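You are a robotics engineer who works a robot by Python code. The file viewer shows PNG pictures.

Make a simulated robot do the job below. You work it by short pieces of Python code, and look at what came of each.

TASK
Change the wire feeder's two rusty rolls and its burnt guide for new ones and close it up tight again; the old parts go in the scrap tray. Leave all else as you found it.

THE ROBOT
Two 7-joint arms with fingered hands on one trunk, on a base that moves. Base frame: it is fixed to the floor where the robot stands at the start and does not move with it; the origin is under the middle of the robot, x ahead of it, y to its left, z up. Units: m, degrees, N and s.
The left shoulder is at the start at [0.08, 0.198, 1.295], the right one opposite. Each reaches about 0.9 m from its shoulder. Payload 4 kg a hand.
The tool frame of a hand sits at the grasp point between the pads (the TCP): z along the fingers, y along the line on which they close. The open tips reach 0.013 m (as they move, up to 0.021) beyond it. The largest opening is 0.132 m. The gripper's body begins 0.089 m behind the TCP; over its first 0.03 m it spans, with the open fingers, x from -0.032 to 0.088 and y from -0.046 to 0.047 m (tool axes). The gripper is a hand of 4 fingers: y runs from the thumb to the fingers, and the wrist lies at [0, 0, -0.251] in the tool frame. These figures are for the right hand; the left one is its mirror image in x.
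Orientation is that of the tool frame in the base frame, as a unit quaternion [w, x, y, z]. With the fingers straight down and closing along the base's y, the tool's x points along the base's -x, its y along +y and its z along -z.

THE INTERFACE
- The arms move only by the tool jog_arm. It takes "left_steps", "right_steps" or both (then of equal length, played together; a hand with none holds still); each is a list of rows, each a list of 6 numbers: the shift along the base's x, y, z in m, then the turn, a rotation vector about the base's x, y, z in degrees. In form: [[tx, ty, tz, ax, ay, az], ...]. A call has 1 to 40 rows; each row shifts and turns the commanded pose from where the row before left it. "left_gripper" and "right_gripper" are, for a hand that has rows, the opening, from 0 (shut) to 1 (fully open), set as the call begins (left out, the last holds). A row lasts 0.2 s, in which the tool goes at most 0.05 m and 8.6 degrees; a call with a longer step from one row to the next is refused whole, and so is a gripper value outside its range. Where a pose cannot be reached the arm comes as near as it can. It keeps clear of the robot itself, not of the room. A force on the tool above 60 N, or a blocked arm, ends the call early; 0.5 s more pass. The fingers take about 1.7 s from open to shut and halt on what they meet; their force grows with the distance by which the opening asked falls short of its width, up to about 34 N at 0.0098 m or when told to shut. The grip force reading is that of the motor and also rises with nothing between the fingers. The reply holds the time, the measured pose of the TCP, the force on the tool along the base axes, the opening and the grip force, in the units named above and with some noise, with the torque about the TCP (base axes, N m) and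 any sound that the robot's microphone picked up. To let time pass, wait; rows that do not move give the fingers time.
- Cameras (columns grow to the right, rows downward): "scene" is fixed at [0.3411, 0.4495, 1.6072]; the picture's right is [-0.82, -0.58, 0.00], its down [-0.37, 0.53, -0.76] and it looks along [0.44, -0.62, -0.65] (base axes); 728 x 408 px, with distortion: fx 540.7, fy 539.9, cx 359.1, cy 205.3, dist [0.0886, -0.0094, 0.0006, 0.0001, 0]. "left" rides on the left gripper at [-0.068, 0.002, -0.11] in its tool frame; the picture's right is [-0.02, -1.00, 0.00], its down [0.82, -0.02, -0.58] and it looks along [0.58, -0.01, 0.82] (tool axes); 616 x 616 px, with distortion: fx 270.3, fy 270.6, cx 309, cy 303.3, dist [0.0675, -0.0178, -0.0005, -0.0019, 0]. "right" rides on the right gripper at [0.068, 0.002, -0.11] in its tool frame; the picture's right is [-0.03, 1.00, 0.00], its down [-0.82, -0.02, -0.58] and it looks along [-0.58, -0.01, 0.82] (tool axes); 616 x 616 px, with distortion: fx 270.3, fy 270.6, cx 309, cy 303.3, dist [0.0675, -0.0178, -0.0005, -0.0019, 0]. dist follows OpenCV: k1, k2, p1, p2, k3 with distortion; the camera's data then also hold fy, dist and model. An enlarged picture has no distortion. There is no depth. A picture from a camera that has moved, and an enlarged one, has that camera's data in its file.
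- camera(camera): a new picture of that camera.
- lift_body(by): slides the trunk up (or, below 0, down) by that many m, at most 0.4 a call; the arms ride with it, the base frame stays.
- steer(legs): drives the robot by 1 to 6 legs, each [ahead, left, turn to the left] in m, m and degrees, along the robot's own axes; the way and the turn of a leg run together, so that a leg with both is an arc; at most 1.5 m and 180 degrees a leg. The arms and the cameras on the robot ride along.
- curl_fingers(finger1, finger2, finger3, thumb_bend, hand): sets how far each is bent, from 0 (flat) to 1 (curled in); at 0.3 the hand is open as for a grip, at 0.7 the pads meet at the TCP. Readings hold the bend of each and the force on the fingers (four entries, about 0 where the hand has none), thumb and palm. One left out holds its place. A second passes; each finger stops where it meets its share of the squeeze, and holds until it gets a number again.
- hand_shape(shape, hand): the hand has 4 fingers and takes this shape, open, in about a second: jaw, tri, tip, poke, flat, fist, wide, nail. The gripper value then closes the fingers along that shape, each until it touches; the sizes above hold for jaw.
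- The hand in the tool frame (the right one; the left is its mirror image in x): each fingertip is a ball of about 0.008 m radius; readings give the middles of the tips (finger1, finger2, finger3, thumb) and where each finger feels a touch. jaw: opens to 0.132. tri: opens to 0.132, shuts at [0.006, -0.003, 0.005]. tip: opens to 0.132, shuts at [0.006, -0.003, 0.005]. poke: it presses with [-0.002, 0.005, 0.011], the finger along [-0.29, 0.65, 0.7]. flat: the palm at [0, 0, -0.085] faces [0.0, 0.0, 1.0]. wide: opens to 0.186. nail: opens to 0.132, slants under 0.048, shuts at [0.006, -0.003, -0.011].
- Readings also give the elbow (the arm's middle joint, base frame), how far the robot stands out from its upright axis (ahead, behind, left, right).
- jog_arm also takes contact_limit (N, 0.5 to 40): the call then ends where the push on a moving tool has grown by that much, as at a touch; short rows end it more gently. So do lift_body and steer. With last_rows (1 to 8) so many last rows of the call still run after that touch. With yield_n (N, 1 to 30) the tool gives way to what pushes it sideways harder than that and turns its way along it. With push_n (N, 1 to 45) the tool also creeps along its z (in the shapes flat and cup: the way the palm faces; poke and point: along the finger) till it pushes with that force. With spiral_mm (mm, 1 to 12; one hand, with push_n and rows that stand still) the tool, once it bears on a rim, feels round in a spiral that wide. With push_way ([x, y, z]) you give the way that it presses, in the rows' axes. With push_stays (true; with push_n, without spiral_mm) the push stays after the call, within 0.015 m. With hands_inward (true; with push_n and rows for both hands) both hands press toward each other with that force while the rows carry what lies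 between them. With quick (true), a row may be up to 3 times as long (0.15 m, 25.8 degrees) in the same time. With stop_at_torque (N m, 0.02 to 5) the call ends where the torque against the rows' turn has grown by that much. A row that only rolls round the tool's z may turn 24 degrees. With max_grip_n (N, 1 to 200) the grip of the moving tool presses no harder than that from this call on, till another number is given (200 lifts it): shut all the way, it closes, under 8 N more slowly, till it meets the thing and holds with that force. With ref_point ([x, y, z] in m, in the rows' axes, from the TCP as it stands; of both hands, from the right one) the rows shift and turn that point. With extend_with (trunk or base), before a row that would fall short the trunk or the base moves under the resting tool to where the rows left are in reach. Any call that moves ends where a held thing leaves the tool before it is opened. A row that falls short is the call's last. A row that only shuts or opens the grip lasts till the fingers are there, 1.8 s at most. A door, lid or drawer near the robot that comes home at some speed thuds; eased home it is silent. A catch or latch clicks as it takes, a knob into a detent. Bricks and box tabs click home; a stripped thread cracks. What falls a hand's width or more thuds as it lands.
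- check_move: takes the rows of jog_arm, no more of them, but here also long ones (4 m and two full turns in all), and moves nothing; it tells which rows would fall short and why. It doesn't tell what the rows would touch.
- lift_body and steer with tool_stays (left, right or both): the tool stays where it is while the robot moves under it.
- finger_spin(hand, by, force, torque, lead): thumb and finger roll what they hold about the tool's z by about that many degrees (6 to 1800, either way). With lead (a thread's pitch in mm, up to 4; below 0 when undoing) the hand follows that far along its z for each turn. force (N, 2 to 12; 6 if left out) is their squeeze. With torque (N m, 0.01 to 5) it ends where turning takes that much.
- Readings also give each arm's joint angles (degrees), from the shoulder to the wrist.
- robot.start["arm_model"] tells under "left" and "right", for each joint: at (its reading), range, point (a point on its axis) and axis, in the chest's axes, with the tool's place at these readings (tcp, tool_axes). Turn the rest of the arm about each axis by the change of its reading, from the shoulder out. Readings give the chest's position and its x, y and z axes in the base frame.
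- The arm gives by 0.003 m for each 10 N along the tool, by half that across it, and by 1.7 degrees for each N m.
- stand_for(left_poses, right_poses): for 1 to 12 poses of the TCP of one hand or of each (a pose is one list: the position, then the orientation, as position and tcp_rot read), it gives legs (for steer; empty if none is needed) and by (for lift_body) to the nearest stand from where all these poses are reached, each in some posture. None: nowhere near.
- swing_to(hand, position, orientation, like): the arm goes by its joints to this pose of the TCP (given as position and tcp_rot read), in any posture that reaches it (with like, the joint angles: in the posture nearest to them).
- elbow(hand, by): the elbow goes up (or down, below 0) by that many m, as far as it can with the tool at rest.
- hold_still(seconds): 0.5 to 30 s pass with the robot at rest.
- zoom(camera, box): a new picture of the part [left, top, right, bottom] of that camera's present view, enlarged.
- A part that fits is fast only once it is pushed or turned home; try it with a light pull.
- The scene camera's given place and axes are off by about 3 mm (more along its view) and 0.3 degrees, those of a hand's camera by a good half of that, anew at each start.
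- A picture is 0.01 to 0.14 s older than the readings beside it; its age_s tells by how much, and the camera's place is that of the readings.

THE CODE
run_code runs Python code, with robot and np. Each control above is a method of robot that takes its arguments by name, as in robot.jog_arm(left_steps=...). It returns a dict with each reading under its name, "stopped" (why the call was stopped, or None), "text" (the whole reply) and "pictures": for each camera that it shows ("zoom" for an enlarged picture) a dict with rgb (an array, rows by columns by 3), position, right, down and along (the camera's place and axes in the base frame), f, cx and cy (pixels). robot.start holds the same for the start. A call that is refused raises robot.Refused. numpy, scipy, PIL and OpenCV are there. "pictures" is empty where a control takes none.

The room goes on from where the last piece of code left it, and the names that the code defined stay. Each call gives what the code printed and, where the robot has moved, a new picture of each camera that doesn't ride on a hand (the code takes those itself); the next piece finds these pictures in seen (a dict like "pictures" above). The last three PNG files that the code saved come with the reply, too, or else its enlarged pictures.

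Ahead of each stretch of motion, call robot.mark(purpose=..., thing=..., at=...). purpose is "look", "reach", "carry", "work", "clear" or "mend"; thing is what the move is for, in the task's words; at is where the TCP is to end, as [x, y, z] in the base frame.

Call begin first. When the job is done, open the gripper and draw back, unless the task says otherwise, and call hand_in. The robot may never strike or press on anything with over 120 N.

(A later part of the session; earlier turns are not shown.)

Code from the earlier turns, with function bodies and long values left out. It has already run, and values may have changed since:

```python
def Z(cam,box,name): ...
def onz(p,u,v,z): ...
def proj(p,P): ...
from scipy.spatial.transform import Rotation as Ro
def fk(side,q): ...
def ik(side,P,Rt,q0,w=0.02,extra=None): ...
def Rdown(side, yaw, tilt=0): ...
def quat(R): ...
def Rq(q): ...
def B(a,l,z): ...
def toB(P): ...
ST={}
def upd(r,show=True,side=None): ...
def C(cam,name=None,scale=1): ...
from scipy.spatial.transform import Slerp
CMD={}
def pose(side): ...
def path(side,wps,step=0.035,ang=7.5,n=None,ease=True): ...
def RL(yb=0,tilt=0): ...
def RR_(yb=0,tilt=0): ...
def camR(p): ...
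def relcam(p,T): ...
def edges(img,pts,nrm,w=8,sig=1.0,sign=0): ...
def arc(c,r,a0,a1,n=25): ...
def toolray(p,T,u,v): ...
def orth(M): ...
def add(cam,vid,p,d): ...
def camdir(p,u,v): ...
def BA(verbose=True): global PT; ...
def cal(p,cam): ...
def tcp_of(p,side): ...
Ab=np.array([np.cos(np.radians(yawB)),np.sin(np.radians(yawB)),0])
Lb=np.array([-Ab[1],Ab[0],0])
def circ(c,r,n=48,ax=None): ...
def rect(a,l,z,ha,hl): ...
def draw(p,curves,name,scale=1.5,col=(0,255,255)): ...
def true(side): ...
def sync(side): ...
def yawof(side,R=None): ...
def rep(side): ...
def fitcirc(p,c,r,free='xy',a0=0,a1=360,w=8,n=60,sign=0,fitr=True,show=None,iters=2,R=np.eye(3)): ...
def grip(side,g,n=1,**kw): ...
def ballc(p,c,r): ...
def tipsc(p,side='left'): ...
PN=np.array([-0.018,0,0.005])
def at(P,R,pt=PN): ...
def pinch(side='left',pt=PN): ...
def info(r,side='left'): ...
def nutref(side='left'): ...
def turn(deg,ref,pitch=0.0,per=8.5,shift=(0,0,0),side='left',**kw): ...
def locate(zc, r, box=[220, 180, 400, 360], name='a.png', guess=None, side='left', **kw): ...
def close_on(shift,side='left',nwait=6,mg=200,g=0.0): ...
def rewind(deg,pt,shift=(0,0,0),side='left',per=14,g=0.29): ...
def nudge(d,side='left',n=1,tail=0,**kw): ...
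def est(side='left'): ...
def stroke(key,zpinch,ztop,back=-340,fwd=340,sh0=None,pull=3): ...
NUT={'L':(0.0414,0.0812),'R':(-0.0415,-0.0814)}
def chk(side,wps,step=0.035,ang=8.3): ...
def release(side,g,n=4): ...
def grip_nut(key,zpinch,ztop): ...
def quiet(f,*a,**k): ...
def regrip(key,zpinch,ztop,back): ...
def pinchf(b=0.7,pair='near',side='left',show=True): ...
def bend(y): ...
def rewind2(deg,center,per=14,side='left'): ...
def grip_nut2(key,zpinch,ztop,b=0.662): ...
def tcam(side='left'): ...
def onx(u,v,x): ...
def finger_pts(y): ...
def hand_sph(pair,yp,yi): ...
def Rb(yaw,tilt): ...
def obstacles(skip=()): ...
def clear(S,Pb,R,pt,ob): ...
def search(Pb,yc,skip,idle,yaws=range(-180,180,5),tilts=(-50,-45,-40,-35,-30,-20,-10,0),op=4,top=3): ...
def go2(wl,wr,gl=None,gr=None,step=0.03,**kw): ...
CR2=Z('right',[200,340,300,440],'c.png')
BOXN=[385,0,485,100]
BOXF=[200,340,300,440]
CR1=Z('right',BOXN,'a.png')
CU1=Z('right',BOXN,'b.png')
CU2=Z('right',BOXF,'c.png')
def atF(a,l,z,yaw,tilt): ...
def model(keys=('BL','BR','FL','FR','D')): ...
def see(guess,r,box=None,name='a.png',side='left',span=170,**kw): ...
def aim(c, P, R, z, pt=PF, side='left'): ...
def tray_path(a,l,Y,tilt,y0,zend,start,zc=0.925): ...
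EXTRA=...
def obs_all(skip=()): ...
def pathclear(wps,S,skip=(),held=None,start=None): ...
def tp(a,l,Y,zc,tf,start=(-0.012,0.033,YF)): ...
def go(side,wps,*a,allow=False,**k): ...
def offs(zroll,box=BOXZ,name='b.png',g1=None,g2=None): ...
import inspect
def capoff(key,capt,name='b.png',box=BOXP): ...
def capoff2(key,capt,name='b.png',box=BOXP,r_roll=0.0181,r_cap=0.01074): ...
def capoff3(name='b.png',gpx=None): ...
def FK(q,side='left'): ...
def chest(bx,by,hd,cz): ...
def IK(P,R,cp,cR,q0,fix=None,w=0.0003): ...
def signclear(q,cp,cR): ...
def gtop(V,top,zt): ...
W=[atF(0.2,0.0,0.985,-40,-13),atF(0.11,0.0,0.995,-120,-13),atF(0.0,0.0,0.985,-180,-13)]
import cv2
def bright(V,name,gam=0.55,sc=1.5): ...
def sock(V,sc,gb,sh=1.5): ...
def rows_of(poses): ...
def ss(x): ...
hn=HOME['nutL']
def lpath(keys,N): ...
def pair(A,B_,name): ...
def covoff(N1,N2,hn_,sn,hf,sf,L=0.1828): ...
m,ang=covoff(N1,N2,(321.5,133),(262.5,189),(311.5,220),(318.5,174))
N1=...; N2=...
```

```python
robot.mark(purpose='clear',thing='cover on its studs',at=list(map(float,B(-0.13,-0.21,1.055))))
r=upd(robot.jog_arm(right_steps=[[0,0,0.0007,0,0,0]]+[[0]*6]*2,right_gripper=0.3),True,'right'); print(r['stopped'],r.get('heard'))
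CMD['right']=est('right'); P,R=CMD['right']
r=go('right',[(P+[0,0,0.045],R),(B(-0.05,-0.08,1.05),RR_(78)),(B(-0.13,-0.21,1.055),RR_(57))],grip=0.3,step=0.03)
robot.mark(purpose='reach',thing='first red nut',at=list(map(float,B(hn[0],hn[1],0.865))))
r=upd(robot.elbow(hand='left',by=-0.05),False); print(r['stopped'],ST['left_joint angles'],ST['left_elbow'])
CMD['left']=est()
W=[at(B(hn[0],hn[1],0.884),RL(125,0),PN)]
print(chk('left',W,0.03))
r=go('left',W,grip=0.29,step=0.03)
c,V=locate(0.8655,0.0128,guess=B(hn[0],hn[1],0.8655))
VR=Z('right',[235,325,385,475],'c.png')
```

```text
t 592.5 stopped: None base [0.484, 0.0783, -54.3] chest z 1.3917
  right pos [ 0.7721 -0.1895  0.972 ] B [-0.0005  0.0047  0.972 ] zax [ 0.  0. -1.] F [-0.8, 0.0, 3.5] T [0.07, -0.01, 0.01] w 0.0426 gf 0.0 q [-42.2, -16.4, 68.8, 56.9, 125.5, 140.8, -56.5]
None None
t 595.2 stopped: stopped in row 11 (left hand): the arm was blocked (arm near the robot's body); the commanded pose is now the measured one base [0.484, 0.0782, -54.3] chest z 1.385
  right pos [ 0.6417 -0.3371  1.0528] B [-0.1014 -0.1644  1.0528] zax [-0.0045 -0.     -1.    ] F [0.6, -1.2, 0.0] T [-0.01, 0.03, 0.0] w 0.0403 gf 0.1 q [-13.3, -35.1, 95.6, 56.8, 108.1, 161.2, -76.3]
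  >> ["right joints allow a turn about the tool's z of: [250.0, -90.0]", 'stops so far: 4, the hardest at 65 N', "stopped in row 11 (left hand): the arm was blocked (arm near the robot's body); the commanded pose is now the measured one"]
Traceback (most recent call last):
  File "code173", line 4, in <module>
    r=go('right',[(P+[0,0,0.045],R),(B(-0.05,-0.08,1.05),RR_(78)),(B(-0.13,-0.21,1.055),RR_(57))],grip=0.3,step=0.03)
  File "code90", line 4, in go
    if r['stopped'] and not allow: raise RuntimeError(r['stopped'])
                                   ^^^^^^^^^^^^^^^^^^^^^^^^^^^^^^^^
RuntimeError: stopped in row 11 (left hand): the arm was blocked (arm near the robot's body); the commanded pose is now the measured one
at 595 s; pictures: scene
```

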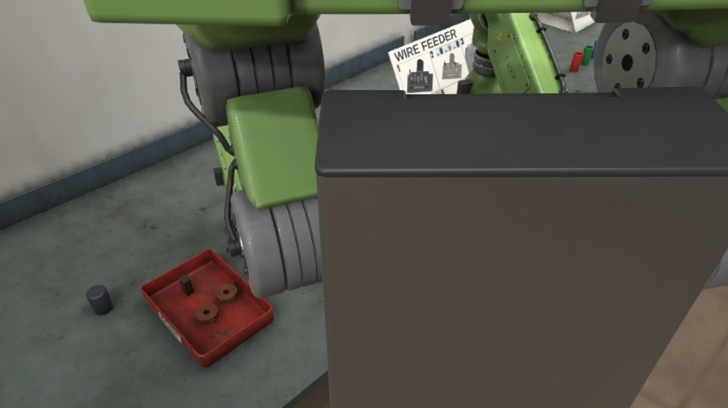

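```python
robot.mark(purpose='reach',thing='first red nut',at=list(map(float,B(hn[0],hn[1],0.865))))
print(ST['left_joint angles'],ST['left_elbow'])
r=upd(robot.elbow(hand='left',by=-0.05),False); print(r['stopped'],ST['left_joint angles'],ST['left_elbow'],ST['chest position'])
CMD['left']=est(); CMD['right']=est('right')
print(toB(CMD['left'][0]+CMD['left'][1]@PN),yawof('left',CMD['left'][1]))
def seq(start,end,n,delay=0,m=None):
    m=m or n-delay; sl_=Slerp([0,1],Ro.from_matrix([start[1],end[1]])); out=[start]
    for i in range(1,n+1):
        u=np.clip((i-delay)/m,0,1); out.append((start[0]+(end[0]-start[0])*u,sl_(u).as_matrix()))
    return out
pl0=toB(CMD['left'][0]+CMD['left'][1]@PN); y0=yawof('left',CMD['left'][1])
PLs=lpath([(0,*pl0,y0,0),(9,hn[0],hn[1],0.884,125,0)],9)
PRs=seq(CMD['right'],(B(-0.125,-0.215,1.055),RR_(58)),9,m=5)
rl,rr=rows_of(PLs),rows_of(PRs)
t=robot.check_move(left_steps=rl,right_steps=rr)['text']; print(t[:200])
if t.startswith('every'):
    r=upd(robot.jog_arm(left_steps=rl,right_steps=rr,left_gripper=0.29,right_gripper=0.3),True,'left'); print(r['stopped'])
    CMD['left']=est(); CMD['right']=est('right')
    c,V=locate(0.8655,0.0128,guess=B(hn[0],hn[1],0.8655))
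    VR=Z('right',[235,325,385,475],'c.png')
```

```text
[19.7, -43.2, 83.0, 55.6, 39.4, -117.4, 32.7] [0.7106, 0.115, 1.1572]
None [19.7, -31.5, 59.2, 76.3, 47.6, -131.0, 40.8] [0.7109, 0.1123, 1.1111] [0.4882, 0.0757, 1.3854]
[0.1556 0.1519 0.8918] 59.111427235482644
every row is in reach
left fingertips at the last pose, as now bent (base frame): [[0.971, -0.058, 0.883], [0.956, -0.025, 0.883], [0.907, -0.047, 0.883], [0.922, -0.08, 0.883]]
right fingertips at th
t 598.6 stopped: None base [0.484, 0.0783, -54.3] chest z 1.3884
  left pos [ 0.9385 -0.0522  0.8879] B [0.1378 0.1703 0.8879] zax [-0.005   0.0032 -1.    ] F [-0.1, 0.0, 0.9] T [0.03, -0.01, 0.03] w 0.035 gf 0.1 q [18.3, -42.6, 70.2, 70.8, 42.1, -122.0, 102.7]
None
  circle B [0.1493 0.157  0.8655] tool [-0.0175  0.0006  0.0227] r 0.0130 res 0.00009
at 599 s; pictures: scene, a.png, c.png
```

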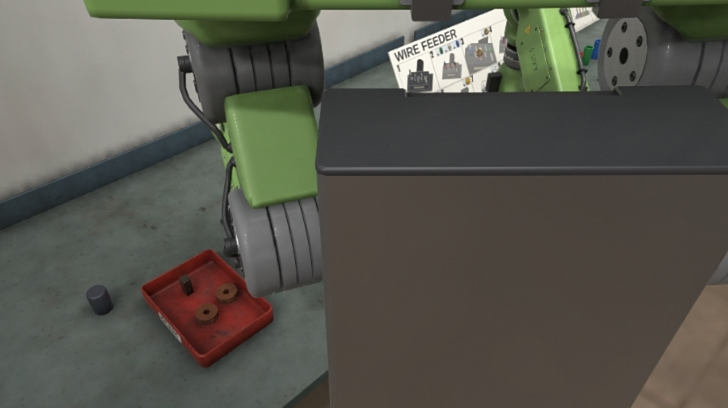

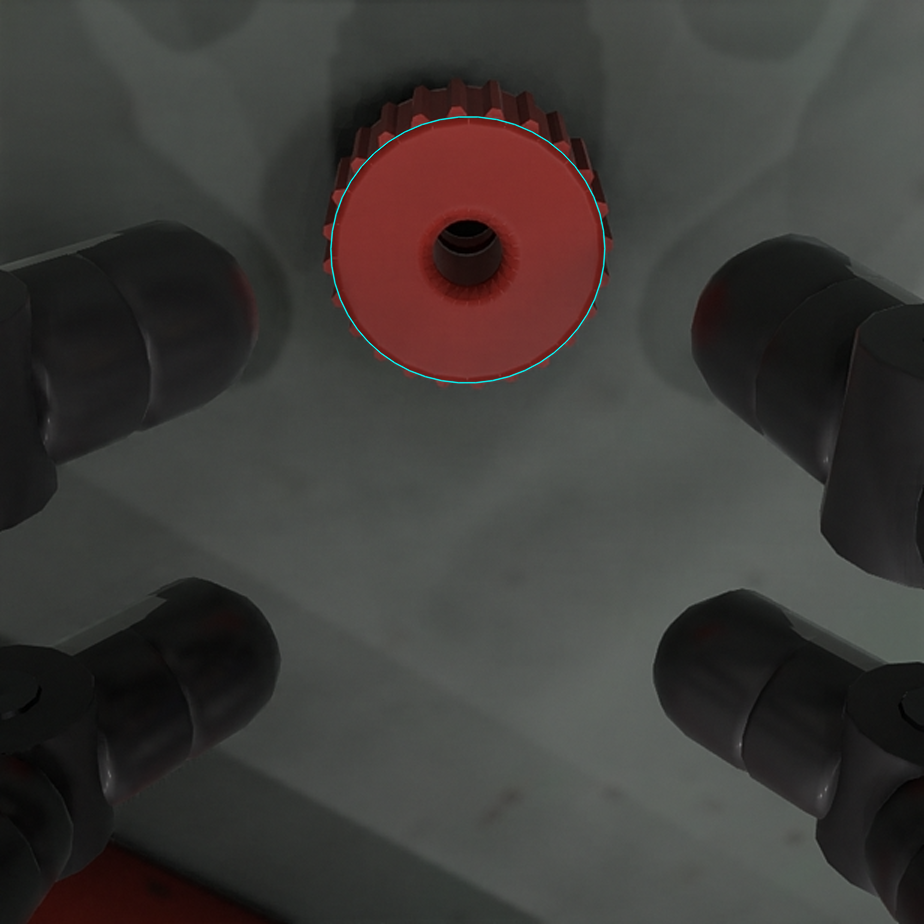

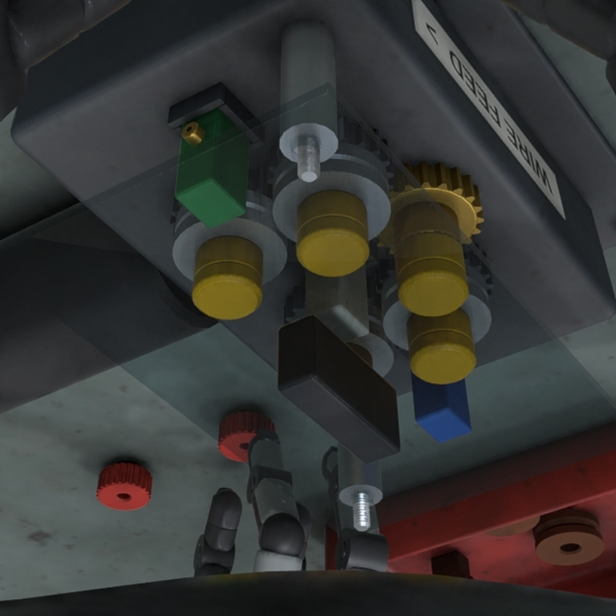

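```python
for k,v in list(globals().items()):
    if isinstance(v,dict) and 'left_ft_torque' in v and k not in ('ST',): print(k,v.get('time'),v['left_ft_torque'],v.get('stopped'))
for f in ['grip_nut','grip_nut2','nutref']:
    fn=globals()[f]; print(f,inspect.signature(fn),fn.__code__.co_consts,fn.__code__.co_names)
P,R=tcp_of(V,'left')
d=aim(c,P,R,0.8612,pt=PN); d[:2]*=0.7
r=nudge(d,n=4,tail=1)
c,V=locate(0.8655,0.0128,guess=c); P,R=tcp_of(V,'left'); print(toB(P+R@PN),toB(est()[0]+est()[1]@PN))
```

```text
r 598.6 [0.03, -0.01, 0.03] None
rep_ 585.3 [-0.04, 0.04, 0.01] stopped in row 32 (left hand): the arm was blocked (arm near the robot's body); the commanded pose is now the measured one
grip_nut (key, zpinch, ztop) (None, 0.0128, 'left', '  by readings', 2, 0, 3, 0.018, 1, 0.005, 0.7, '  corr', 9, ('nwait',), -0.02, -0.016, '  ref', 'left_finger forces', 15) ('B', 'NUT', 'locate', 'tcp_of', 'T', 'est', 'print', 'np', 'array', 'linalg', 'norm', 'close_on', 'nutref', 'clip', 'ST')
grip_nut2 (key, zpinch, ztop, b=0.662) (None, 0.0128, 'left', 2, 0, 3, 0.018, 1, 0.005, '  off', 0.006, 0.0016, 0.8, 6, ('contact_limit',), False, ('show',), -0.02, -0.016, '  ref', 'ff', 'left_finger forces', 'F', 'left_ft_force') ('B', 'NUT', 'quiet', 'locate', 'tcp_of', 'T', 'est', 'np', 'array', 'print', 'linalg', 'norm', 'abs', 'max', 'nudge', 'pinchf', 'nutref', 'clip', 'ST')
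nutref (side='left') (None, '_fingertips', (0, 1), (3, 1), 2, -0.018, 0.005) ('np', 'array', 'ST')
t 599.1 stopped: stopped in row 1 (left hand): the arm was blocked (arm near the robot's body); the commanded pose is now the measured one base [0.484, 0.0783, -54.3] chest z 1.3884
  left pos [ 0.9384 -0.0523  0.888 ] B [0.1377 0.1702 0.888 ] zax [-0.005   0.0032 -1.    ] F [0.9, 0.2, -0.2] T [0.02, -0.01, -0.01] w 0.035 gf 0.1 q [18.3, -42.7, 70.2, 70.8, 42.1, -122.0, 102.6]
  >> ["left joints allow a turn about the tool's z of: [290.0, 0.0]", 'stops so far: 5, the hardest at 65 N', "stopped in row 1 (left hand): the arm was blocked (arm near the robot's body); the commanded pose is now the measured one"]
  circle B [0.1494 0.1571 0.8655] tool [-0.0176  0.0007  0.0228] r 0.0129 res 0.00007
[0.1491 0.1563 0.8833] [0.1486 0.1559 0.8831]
at 599 s; pictures: scene, a.png
```

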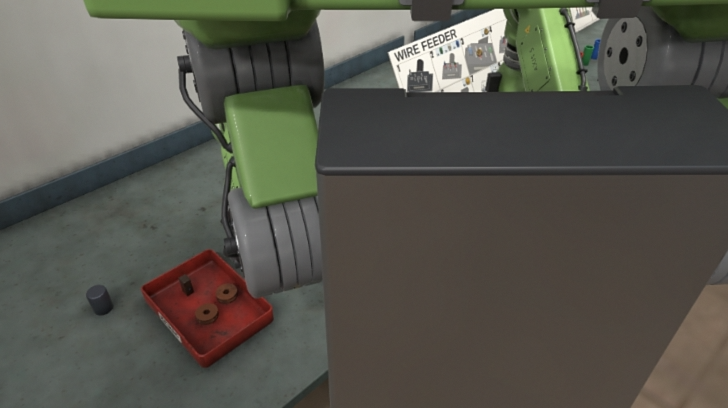

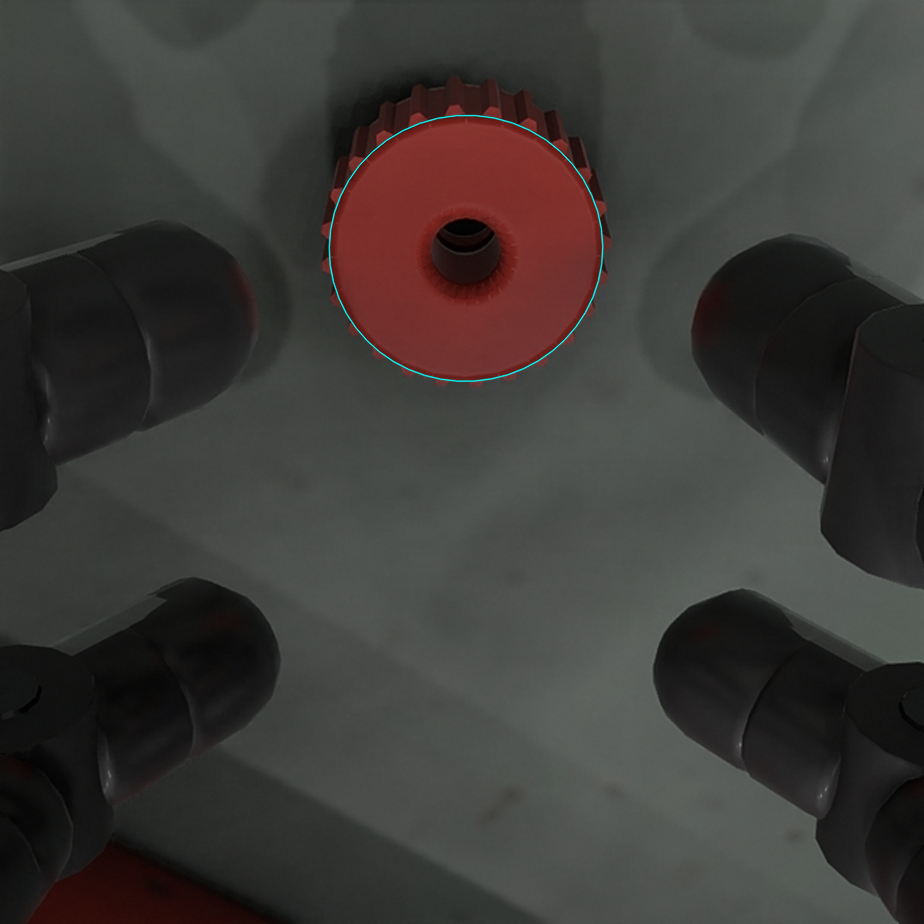

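```python
cp=np.array(ST['chest position']); cR=np.array(ST['chest axes']).T; print(ST['trunk travel left (down, up)'])
q0=np.array(ST['left_joint angles'])
for dz in [0,0.035]:
  for q4 in [70,90,105]:
    out=[]
    for (a,l,z,y) in [(0.149,0.156,0.883,125),(0.149,0.156,0.861,125),(0.15,0.10,0.91,130),(0.11,0.07,0.995,140),(0.0414,0.0812,0.995,145),(0.0414,0.0812,0.97,145),(0.0414,0.0812,0.97,0)]:
        P,R=at(B(a,l,z),RL(y,0),PN); qq=q0.copy(); qq[6]=y-22
        q,e=IK(P,R,cp+[0,0,dz],cR,qq,fix=(3,q4)); out.append((int(q[0]),int(q[1]),int(q[2]),int(q[5]),round(e,3)))
    print(dz,q4,out)
```

```text
[-0.797, 0.043]
0 70 [(18, -42, 70, -121, np.float64(0.0)), (18, -39, 65, -117, np.float64(0.0)), (9, -34, 67, -130, np.float64(0.0)), (0, -43, 85, -147, np.float64(0.0)), (-8, -61, 94, -141, np.float64(0.006)), (-8, -64, 94, -131, np.float64(0.003)), (-4, -54, 90, -134, np.float64(0.0))]
0 90 [(18, -28, 44, -134, np.float64(0.0)), (18, -26, 39, -129, np.float64(0.0)), (9, -20, 41, -145, np.float64(0.0)), (0, -33, 66, -163, np.float64(0.007)), (-8, -52, 78, -153, np.float64(0.002)), (-8, -49, 72, -149, np.float64(0.0)), (-4, -37, 63, -159, np.float64(0.0))]
0 105 [(18, -15, 21, -144, np.float64(0.0)), (18, -13, 16, -137, np.float64(0.0)), (9, -8, 19, -156, np.float64(0.0)), (0, -30, 55, -163, np.float64(0.02)), (-7, -48, 67, -155, np.float64(0.014)), (-7, -42, 58, -154, np.float64(0.009)), (-4, -31, 50, -163, np.float64(0.01))]
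0.035 70 [(18, -38, 62, -115, np.float64(0.0)), (18, -35, 57, -112, np.float64(0.0)), (9, -31, 60, -123, np.float64(0.0)), (0, -42, 80, -138, np.float64(0.0)), (-8, -64, 94, -127, np.float64(0.002)), (-8, -64, 92, -121, np.float64(0.0)), (-4, -51, 83, -128, np.float64(0.0))]
0.035 90 [(18, -24, 36, -126, np.float64(0.0)), (18, -21, 30, -122, np.float64(0.0)), (9, -18, 34, -135, np.float64(0.0)), (0, -26, 54, -162, np.float64(0.0)), (-8, -48, 70, -146, np.float64(0.0)), (-8, -46, 65, -140, np.float64(0.0)), (-4, -35, 57, -146, np.float64(0.0))]
0.035 105 [(18, -12, 13, -133, np.float64(0.0)), (18, -9, 6, -127, np.float64(0.0)), (9, -5, 11, -143, np.float64(0.0)), (0, -22, 41, -163, np.float64(0.011)), (-7, -40, 54, -154, np.float64(0.007)), (-8, -34, 45, -153, np.float64(0.002)), (-4, -22, 36, -163, np.float64(0.0))]
at 599 s; pictures: none, as the robot has not moved
```

```python
r=upd(robot.elbow(hand='left',by=-0.04),False); print(r['stopped'],ST['left_joint angles'],ST['left_elbow'],ST['chest position'])
CMD['left']=est()
c,V=locate(0.8655,0.0128,guess=c); P,R=tcp_of(V,'left')
d=aim(c,P,R,0.8612,pt=PN); d[:2]*=0.7
r=nudge(d,n=4,tail=1)
c,V=locate(0.8655,0.0128,guess=c); P,R=tcp_of(V,'left'); print(toB(P+R@PN),toB(est()[0]+est()[1]@PN))
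```

```text
None [18.3, -33.6, 53.7, 85.1, 49.2, -133.3, 109.7] [0.6929, 0.1281, 1.0928] [0.4882, 0.0753, 1.3803]
  circle B [0.149  0.1553 0.8655] tool [-0.018   0.0005  0.0213] r 0.0128 res 0.00007
t 601.3 stopped: None base [0.484, 0.0783, -54.3] chest z 1.3836
  left pos [ 0.9414 -0.0526  0.8658] B [0.1407 0.1704 0.8658] zax [-0.0034  0.0022 -1.    ] F [-0.2, -0.6, -0.4] T [0.05, -0.01, 0.04] w 0.035 gf 0.0 q [18.4, -32.4, 51.1, 82.4, 44.8, -126.5, 105.2]
  >> ["left joints allow a turn about the tool's z of: [280.0, -70.0]", 'stops so far: 5, the hardest at 65 N']
  circle B [0.1485 0.1551 0.8655] tool [-0.0173 -0.0004 -0.0003] r 0.0128 res 0.00010
[0.1492 0.1548 0.8602] [0.1501 0.1552 0.8605]
at 601 s; pictures: scene, a.png
```

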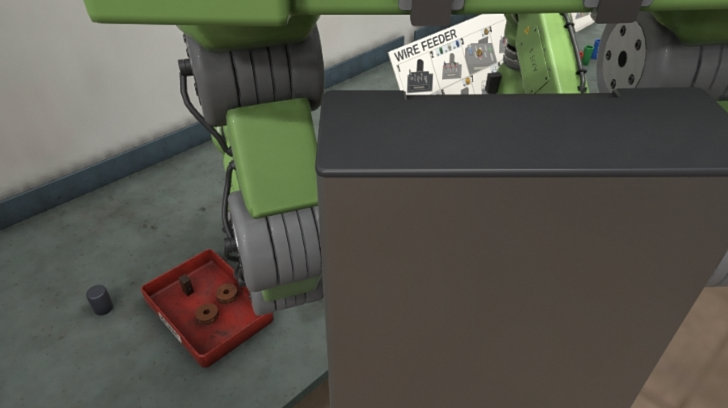

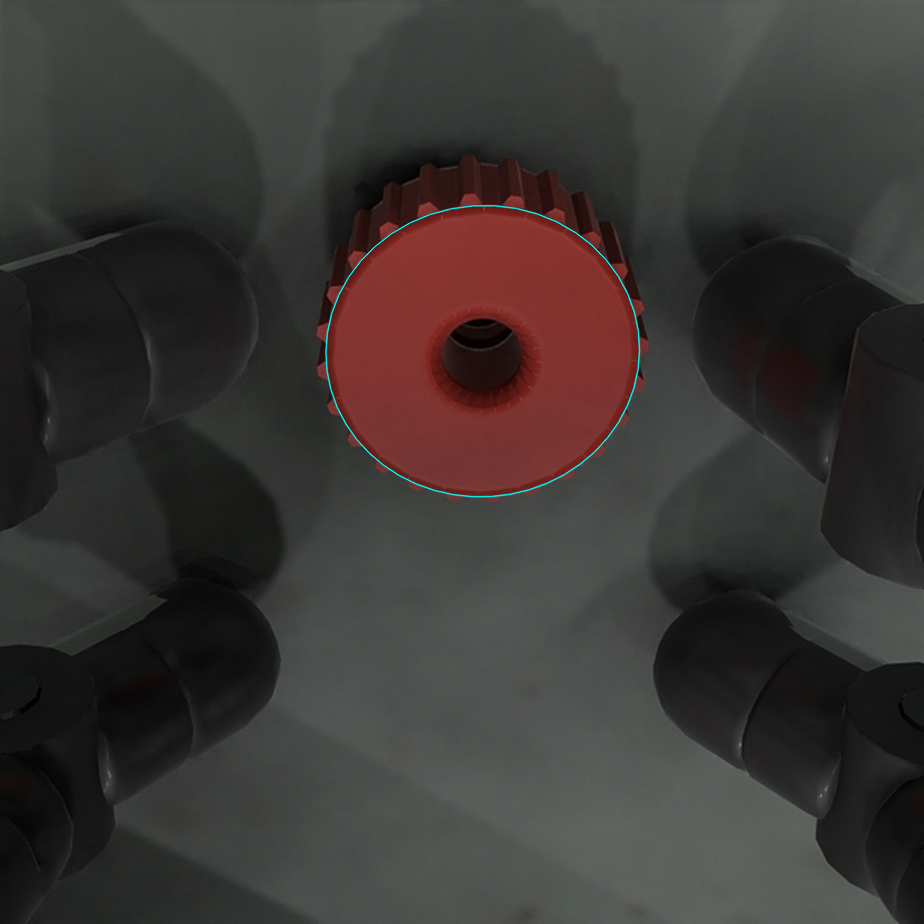

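```python
r=close_on([0,0,0.0006],nwait=7,mg=20)
c,V=locate(0.8655,0.0128,guess=c); P,R=tcp_of(V,'left'); NT=R.T@(c-P); NUP=R.T@np.array([0,0,1.]); print(NT,NUP)
CMD['left']=est(); pl0=toB(CMD['left'][0]+CMD['left'][1]@PN)
na,nl=NUT['L']
PLs=lpath([(0,*pl0,125,0),(2,pl0[0]+0.002,pl0[1]-0.004,0.878,126,0),(5,0.158,0.115,0.92,131,0),(9,0.135,0.075,0.985,139,0),(12,0.075,0.074,1.002,144,0),(15,na,nl,0.999,146,0),(17,na,nl,0.987,146,0)],17)
rl=rows_of(PLs)
print(max(np.linalg.norm(x[:3]) for x in rl))
print([np.round(toB(p+R_@PN),3) for p,R_ in PLs])
print(pathclear(PLs[1:],hand_sph('near',20,5),held=np.array([[*(PN+[0,0,0.002]),0.014]])))
print(robot.check_move(left_steps=rl)['text'][:200])
```

```text
t 603.5 stopped: None base [0.484, 0.0783, -54.3] chest z 1.3836
  left pos [ 0.9415 -0.0524  0.8663] B [0.1408 0.1707 0.8663] zax [-0.0006  0.0028 -1.    ] F [-0.5, -0.4, -0.1] T [0.0, 0.02, 0.02] w 0.0128 gf 19.8 q [18.5, -32.5, 51.2, 82.5, 44.9, -126.6, 105.2]
  w 0.0128 gf 19.8 ff [18.0, 0.0, 0.0, 0.0, 18.1, 0.0] bend [0.64, 0.72, 0.71, 0.64] meanF [-0.09, -0.1, -0.05] F [-0.5, -0.4, -0.1] T [0.0, 0.02, 0.02]
  tips [[-0.0186, 0.019, 0.0052], [0.0177, 0.004, 0.0051], [0.018, -0.0057, 0.0038], [-0.0178, -0.0173, 0.0051]] touch [[-0.0171, 0.0145, 0.0049], None, None, [-0.0179, -0.0123, 0.0051]]
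  circle B [0.1498 0.157  0.8655] tool [-0.0162  0.0006  0.0014] r 0.0130 res 0.00029
[-0.0162  0.0006  0.0014] [-0.0004 -0.002  -1.    ]
0.0248484677905864
[array([0.151, 0.156, 0.862]), array([0.152, 0.154, 0.869]), array([0.153, 0.152, 0.878]), array([0.155, 0.143, 0.89 ]), array([0.157, 0.129, 0.905]), array([0.158, 0.115, 0.92 ]), array([0.156, 0.103, 0.937]), array([0.151, 0.09 , 0.956]), array([0.144, 0.08 , 0.973]), array([0.135, 0.075, 0.985]), array([0.119, 0.074, 0.993]), array([0.095, 0.074, 0.999]), array([0.075, 0.074, 1.002]), array([0.06 , 0.076, 1.002]), array([0.047, 0.079, 1.001]), array([0.041, 0.081, 0.999]), array([0.041, 0.081, 0.995]), array([0.041, 0.081, 0.987])]
[(-19.8, 'nutL'), (-12.5, 'nutL'), (-3.0, 'nutL'), (9.3, 'nutL'), (27.0, 'nutL'), (46.7, 'nutL'), (56.2, 'motor'), (54.5, 'studL'), (52.1, 'studL'), (44.4, 'studL'), (32.5, 'studL'), (29.5, 'studL'), (24.3, 'studL'), (19.7, 'studL'), (18.0, 'studL'), (13.6, 'studL'), (6.0, 'studL')]
every row is in reach
left fingertips at the last pose, as now bent (base frame): [[0.839, -0.108, 0.988], [0.803, -0.094, 0.988], [0.796, -0.101, 0.989], [0.814, -0.134, 0.988]]
at 604 s; pictures: scene, a.png
```

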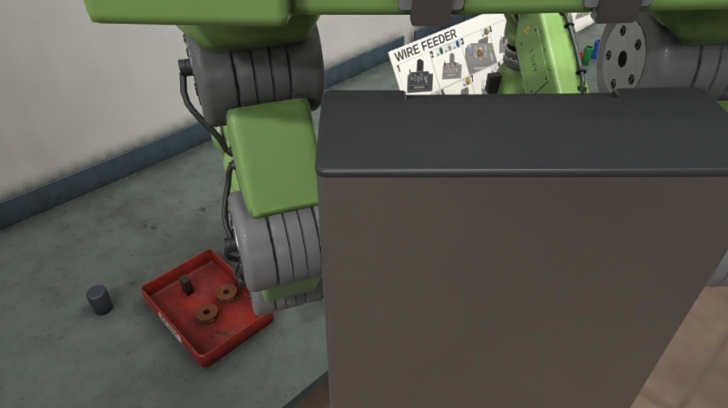

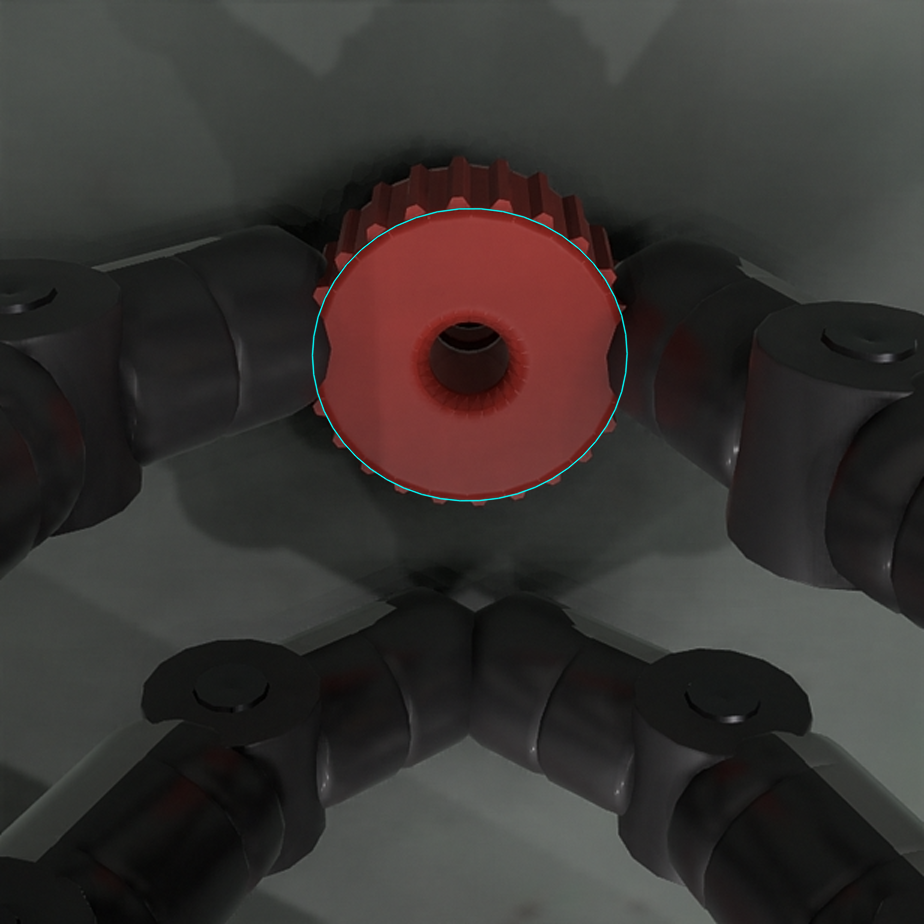

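```python
EXTRA.pop('nutL',None)
NT=np.array([-0.0171,0.0007,0.0003])
PLs=lpath([(0,*pl0,125,0),(2,pl0[0]+0.002,pl0[1]-0.004,0.878,126,0),(5,0.158,0.115,0.92,131,0),(9,0.135,0.075,0.982,139,0),(12,0.08,0.074,1.002,144,0),(15,na,nl,1.004,146,0)],15)
rl=rows_of(PLs)+[[0]*6]
t=robot.check_move(left_steps=rl)['text']; print(t[:200])
if t.startswith('every'):
    robot.mark(purpose='carry',thing='first red nut onto the back-left stud',at=list(map(float,at(B(na,nl,0.9725),RL(146,0),PN)[0])))
    r=upd(robot.jog_arm(left_steps=rl),True,'left'); print(r['stopped'],r.get("left joints allow a turn about the tool's z of"))
    CMD['left']=est()
    VN=Z('left',[220,130,400,310],'a.png'); P,R=tcp_of(VN,'left'); print(toB(P+R@PN),yawof('left',R))
    VR=Z('right',[285,400,355,470],'c.png')
```

```text
every row is in reach
left fingertips at the last pose, as now bent (base frame): [[0.839, -0.108, 1.005], [0.803, -0.094, 1.005], [0.796, -0.101, 1.006], [0.814, -0.134, 1.005]]
t 607.0 stopped: None base [0.484, 0.0783, -54.3] chest z 1.3873
  left pos [ 0.8133 -0.1092  1.0123] B [0.0252 0.0912 1.0123] zax [-0.0034 -0.0029 -1.    ] F [-0.1, 0.4, 0.2] T [0.01, -0.01, 0.0] w 0.0128 gf 19.7 q [-8.5, -61.4, 91.3, 83.1, 60.7, -148.2, 168.7]
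None [350.0, 0.0]
[0.0403 0.0808 1.0068] 145.9398808835582
at 607 s; pictures: scene, a.png, c.png
```

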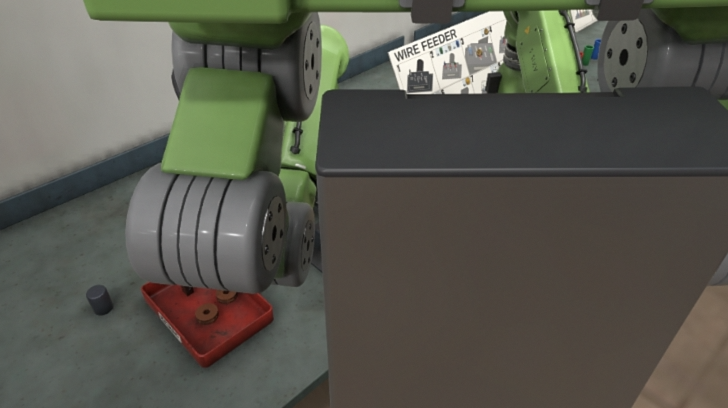

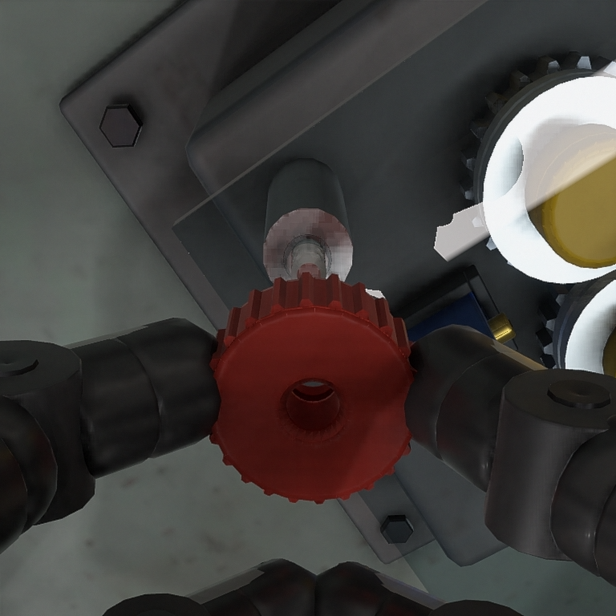

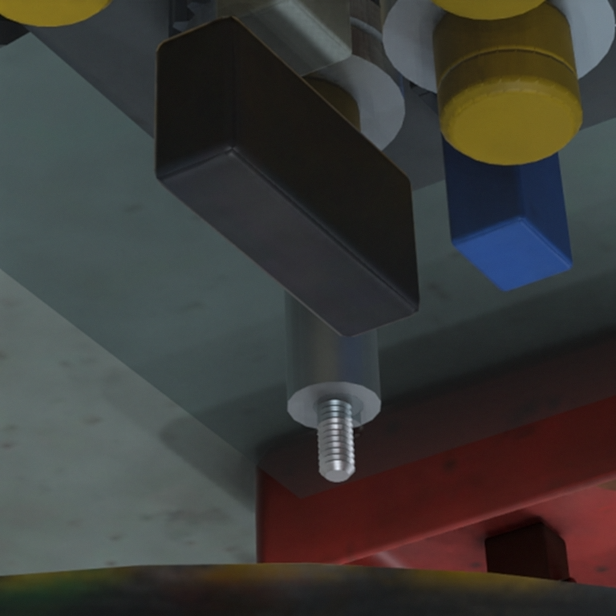

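```python
def nutoff(name='a.png',box=[250,150,370,290],key='L',gpx=None):
    V=Z('left',[245,150,375,280],name); Vc=cal(V,'left'); P,R=tcp_of(V,'left'); o=np.array(Vc['position'])
    g=B(*NUT[key],0.9515) if gpx is None else onz(Vc,*gpx,0.9515)
    c1,r1,e1,_=fitcirc(Vc,g,0.008,w=9,iters=3)
    c2,r2,e2,_=fitcirc(Vc,P+R@NT,0.0128,w=8,iters=3)
    c2s=o+(c2-o)*0.0128/r2
    draw(Vc,[circ(c1,r1),circ(c2,r2),circ(c1-[0,0,0.0435],r1)],name)
    print('  post',toB(c1),'r %.4f'%r1,' nut top',toB(c2),'r %.4f'%r2,toB(c2s),' by tool',toB(P+R@NT),'\n  diff',toB(c1)-toB(P+R@NT),'axis',R@NUP)
    return c1,P,R
c1,P,R=nutoff()
```

```text
post [0.0413 0.0809 0.9515] r 0.0078  nut top [0.0396 0.0819 1.0115] r 0.0129 [0.0398 0.0817 1.0122]  by tool [0.04   0.0819 1.0115] 
  diff [ 0.0013 -0.001  -0.06  ] axis [0.0019 0.0024 1.    ]
at 607 s; pictures: a.png
```

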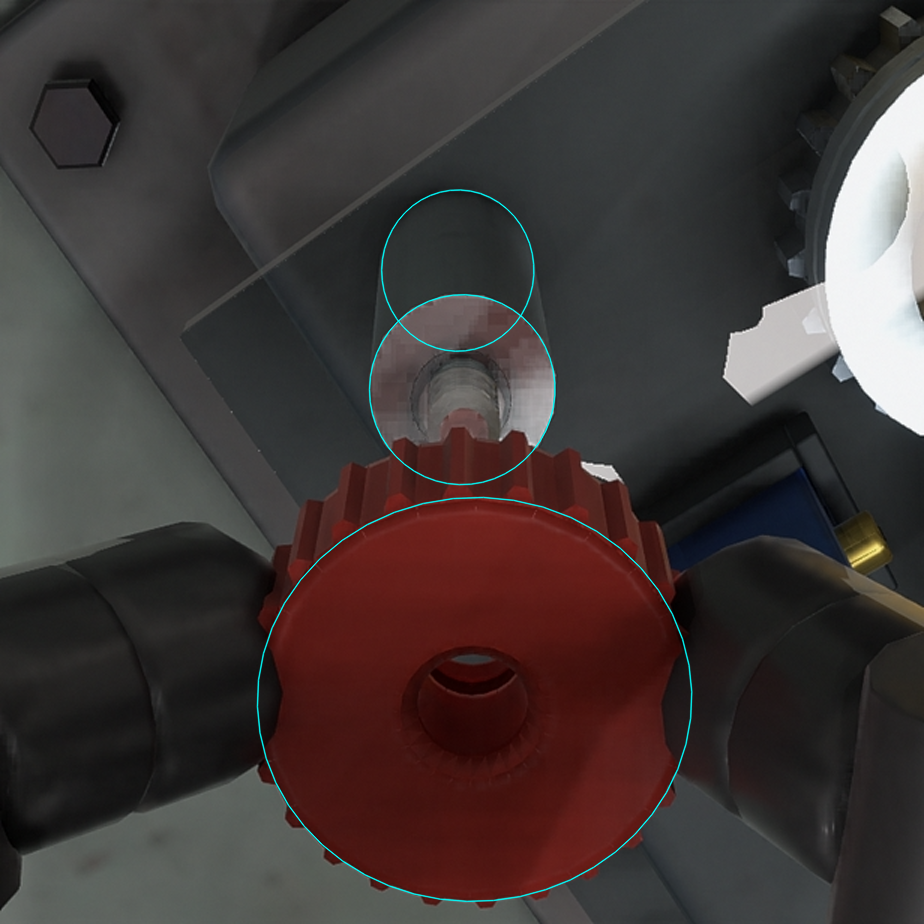

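```python
POST=c1.copy()
VA=Z('left',[200,100,420,320],'x.png')
d=(c1-(P+R@NT))*0.8; d[2]=0.9845-(est()[0]+est()[1]@NT)[2]
r=nudge(d,n=4,tail=1)
def track(VA,VB,pts,side='left',half=22,search=45):
    # landmarks (3D, as seen in VA) found again in VB by warping; returns the apparent shift of the scene (base axes)
    A,B_=cal(VA,side),cal(VB,side); out=[]
    for X in pts:
        s=0.00025; g=np.arange(-half-search,half+search+1)*s
        G=X+g[None,:,None]*Ab+g[:,None,None]*Lb
        def samp(Vc):
            uv=proj(Vc,G.reshape(-1,3)).reshape(len(g),len(g),2).astype(np.float32)
            return cv2.remap(cv2.cvtColor(Vc['rgb'],cv2.COLOR_RGB2GRAY).astype(np.float32),uv[...,0],uv[...,1],cv2.INTER_LINEAR)
        a,b=samp(A),samp(B_); res=cv2.matchTemplate(b,a[search:-search,search:-search],cv2.TM_CCOEFF_NORMED)
        j,i=np.unravel_index(res.argmax(),res.shape); out.append(((i-search)*s,(j-search)*s,float(res.max())))
    return np.array(out)
VB=Z('left',[200,100,420,320],'a.png'); P,R=tcp_of(VB,'left')
Vc0=cal(VN,'left'); LM=[onz(Vc0,120,125,0.858),onz(Vc0,190,150,0.906),POST-[0,0,0.0435]+0.005*(0.81*Ab-0.59*Lb)]
t=track(VA,VB,LM); print([toB(x) for x in LM],t)
print('post now',toB(POST)[:2]+np.median(t[:,:2],axis=0),'nut',toB(P+R@NT))
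VR=Z('right',[285,410,355,480],'c.png')
```

```text
t 608.2 stopped: None base [0.484, 0.0783, -54.3] chest z 1.3873
  left pos [ 0.8154 -0.112   0.9852] B [0.0278 0.0888 0.9852] zax [-0.0052 -0.0022 -1.    ] F [-0.1, 0.7, -0.8] T [-0.01, 0.02, 0.0] w 0.0128 gf 20.0 q [-8.3, -57.6, 84.6, 83.4, 56.6, -143.0, 164.3]
  >> ["left joints allow a turn about the tool's z of: [350.0, -10.0]", 'stops so far: 5, the hardest at 65 N']
[array([0.0716, 0.1166, 0.858 ]), array([0.0618, 0.0965, 0.906 ]), array([0.0454, 0.078 , 0.908 ])] [[ 0.      0.0005  0.9538]
 [ 0.      0.0005  0.9447]
 [-0.001  -0.001   0.6298]]
post now [0.0413 0.0814] nut [0.0421 0.0807 0.9847]
at 608 s; pictures: scene, x.png, a.png, c.png
```

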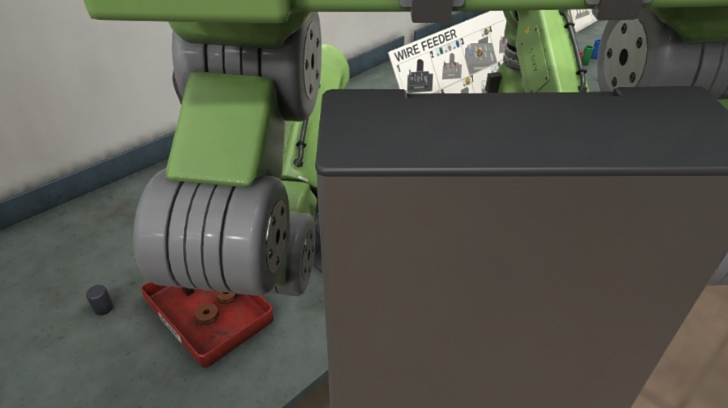

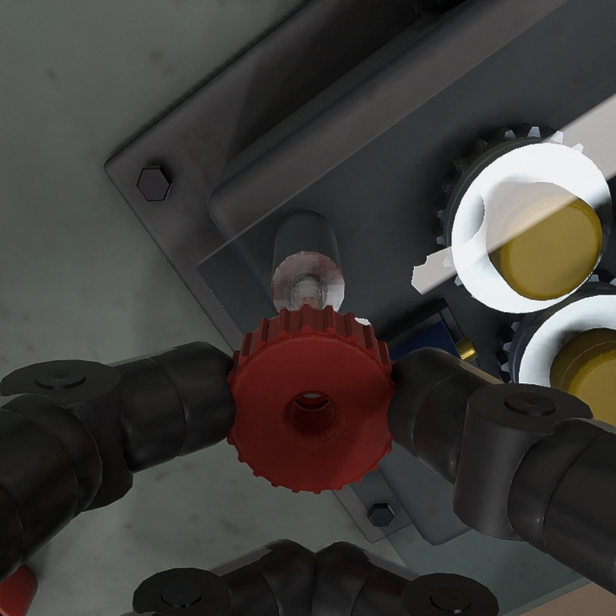

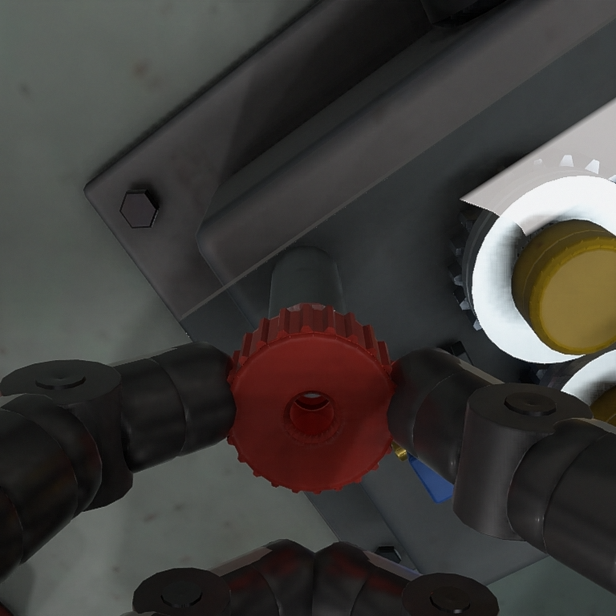

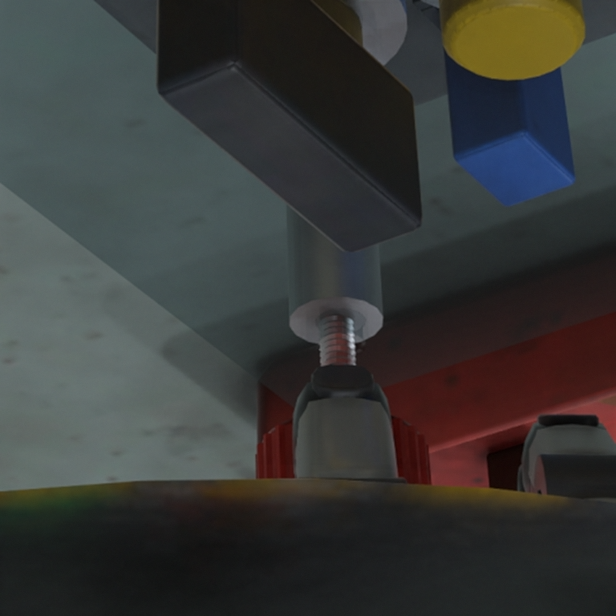

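```python
r=nudge(-0.0005*Ab+0.0005*Lb+np.array([0,0,-0.0105]),n=8,contact_limit=3)
VB=Z('left',[200,100,420,320],'a.png'); P,R=tcp_of(VB,'left')
t=track(VA,VB,LM[:2]); print('post now',toB(POST)[:2]+np.median(t[:,:2],axis=0),'nut',toB(P+R@NT),toB(est()[0]+est()[1]@NT))
VR=Z('right',[285,410,355,480],'c.png')
```

```text
t 609.9 stopped: stopped in row 6 (left hand): the force on the tool changed by as much as was asked; the commanded pose now lies on the row's line, as far along as the tool got base [0.4841, 0.0782, -54.3] chest z 1.387
  left pos [ 0.8141 -0.1101  0.9787] B [0.0262 0.0905 0.9787] zax [-0.0052 -0.0022 -1.    ] F [3.1, -2.6, 0.1] T [0.01, -0.03, 0.02] w 0.0127 gf 20.5 q [-8.4, -57.3, 83.2, 84.0, 55.4, -141.5, 163.3]
  >> ["left joints allow a turn about the tool's z of: [350.0, -10.0]", 'stops so far: 5, the hardest at 65 N', "stopped in row 6 (left hand): the force on the tool changed by as much as was asked; the commanded pose now lies on the row's line, as far along as the tool got"]
post now [0.0414 0.0808] nut [0.0417 0.0808 0.977 ] [0.0412 0.0812 0.9777]
at 610 s; pictures: scene, a.png, c.png
```

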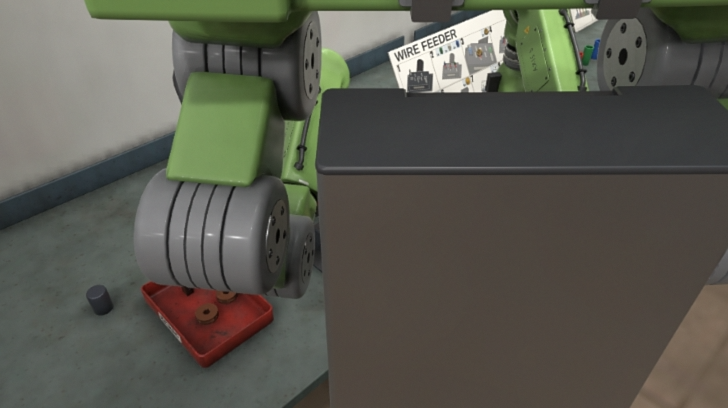

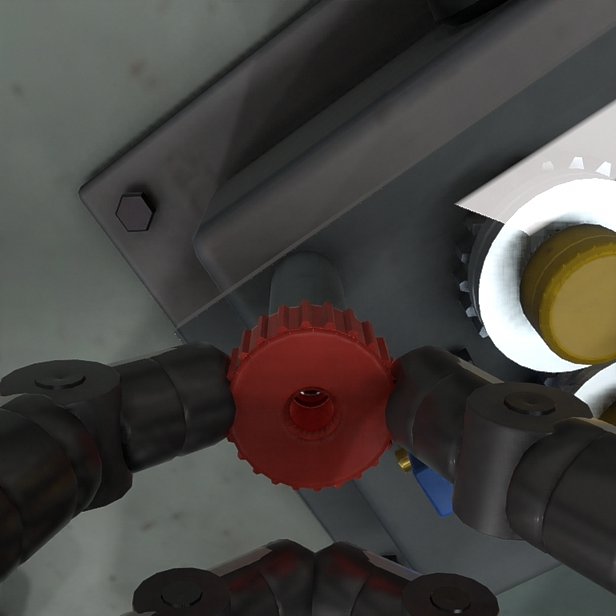

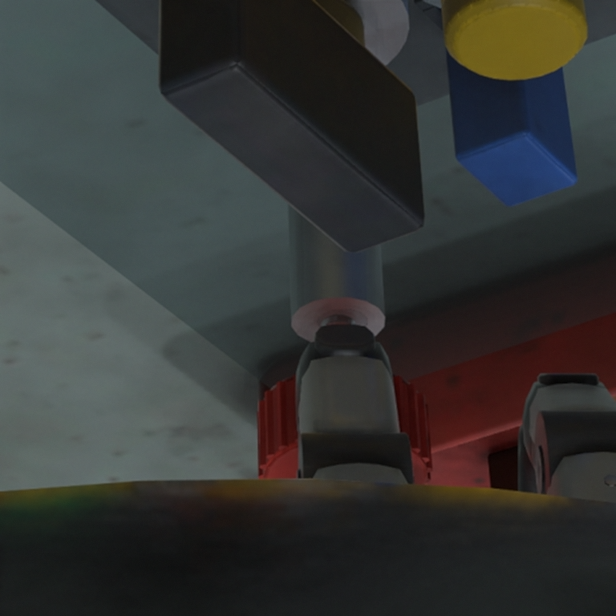

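```python
robot.mark(purpose='work',thing='screw the first red nut down on the back-left stud',at=list(map(float,at(B(na,nl,0.968),RL(0,0),PN)[0])))
ref=np.array([-0.0176,0.0007,0.005])
r=nudge([0.0005,-0.0004,-0.0008],n=1)
r=turn(-165,ref,pitch=0.001,stop_at_torque=0.25)
print(r.get('heard'))
c,V=locate(0.9765,0.0128,guess=B(na,nl,0.9765))
VR=Z('right',[285,410,355,480],'c.png')
```

```text
t 610.2 stopped: None base [0.4841, 0.0782, -54.3] chest z 1.3871
  left pos [ 0.8142 -0.1103  0.9787] B [0.0263 0.0903 0.9787] zax [-0.0052 -0.0022 -1.    ] F [0.8, -0.3, -0.4] T [0.05, 0.03, 0.0] w 0.0127 gf 20.0 q [-8.4, -57.2, 83.2, 83.8, 55.5, -141.6, 163.3]
  >> ["left joints allow a turn about the tool's z of: [350.0, -10.0]", 'stops so far: 5, the hardest at 65 N']
t 614.6 stopped: None base [0.4841, 0.0783, -54.3] chest z 1.4032
  left pos [ 0.844  -0.1289  0.978 ] B [0.059  0.0775 0.978 ] zax [ 0.001   0.0039 -1.    ] F [3.4, -0.9, -0.5] T [-0.06, 0.01, 0.01] w 0.0128 gf 20.3 q [-5.7, -41.0, 68.9, 84.9, 60.1, -148.2, 0.9]
  >> ["left joints allow a turn about the tool's z of: [180.0, -180.0]", 'stops so far: 5, the hardest at 65 N']
  w 0.0128 gf 20.3 ff [19.5, 0.1, 0.0, 0.1, 19.6, 0.0] bend [0.64, 0.72, 0.71, 0.64] meanF None F [3.4, -0.9, -0.5] T [-0.06, 0.01, 0.01]
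  tips [[-0.0186, 0.019, 0.0052], [0.0177, 0.004, 0.0051], [0.018, -0.0057, 0.0038], [-0.0192, -0.0163, 0.005]] touch [[-0.0192, 0.0144, 0.0051], None, None, [-0.0175, -0.012, 0.0045]]
  ref at [0.0408 0.0808 0.9721] yaw -18.85825511556044
None
  circle B [0.0419 0.0803 0.9765] tool [-0.0165  0.0008  0.0006] r 0.0129 res 0.00023
at 615 s; pictures: scene, a.png, c.png
```

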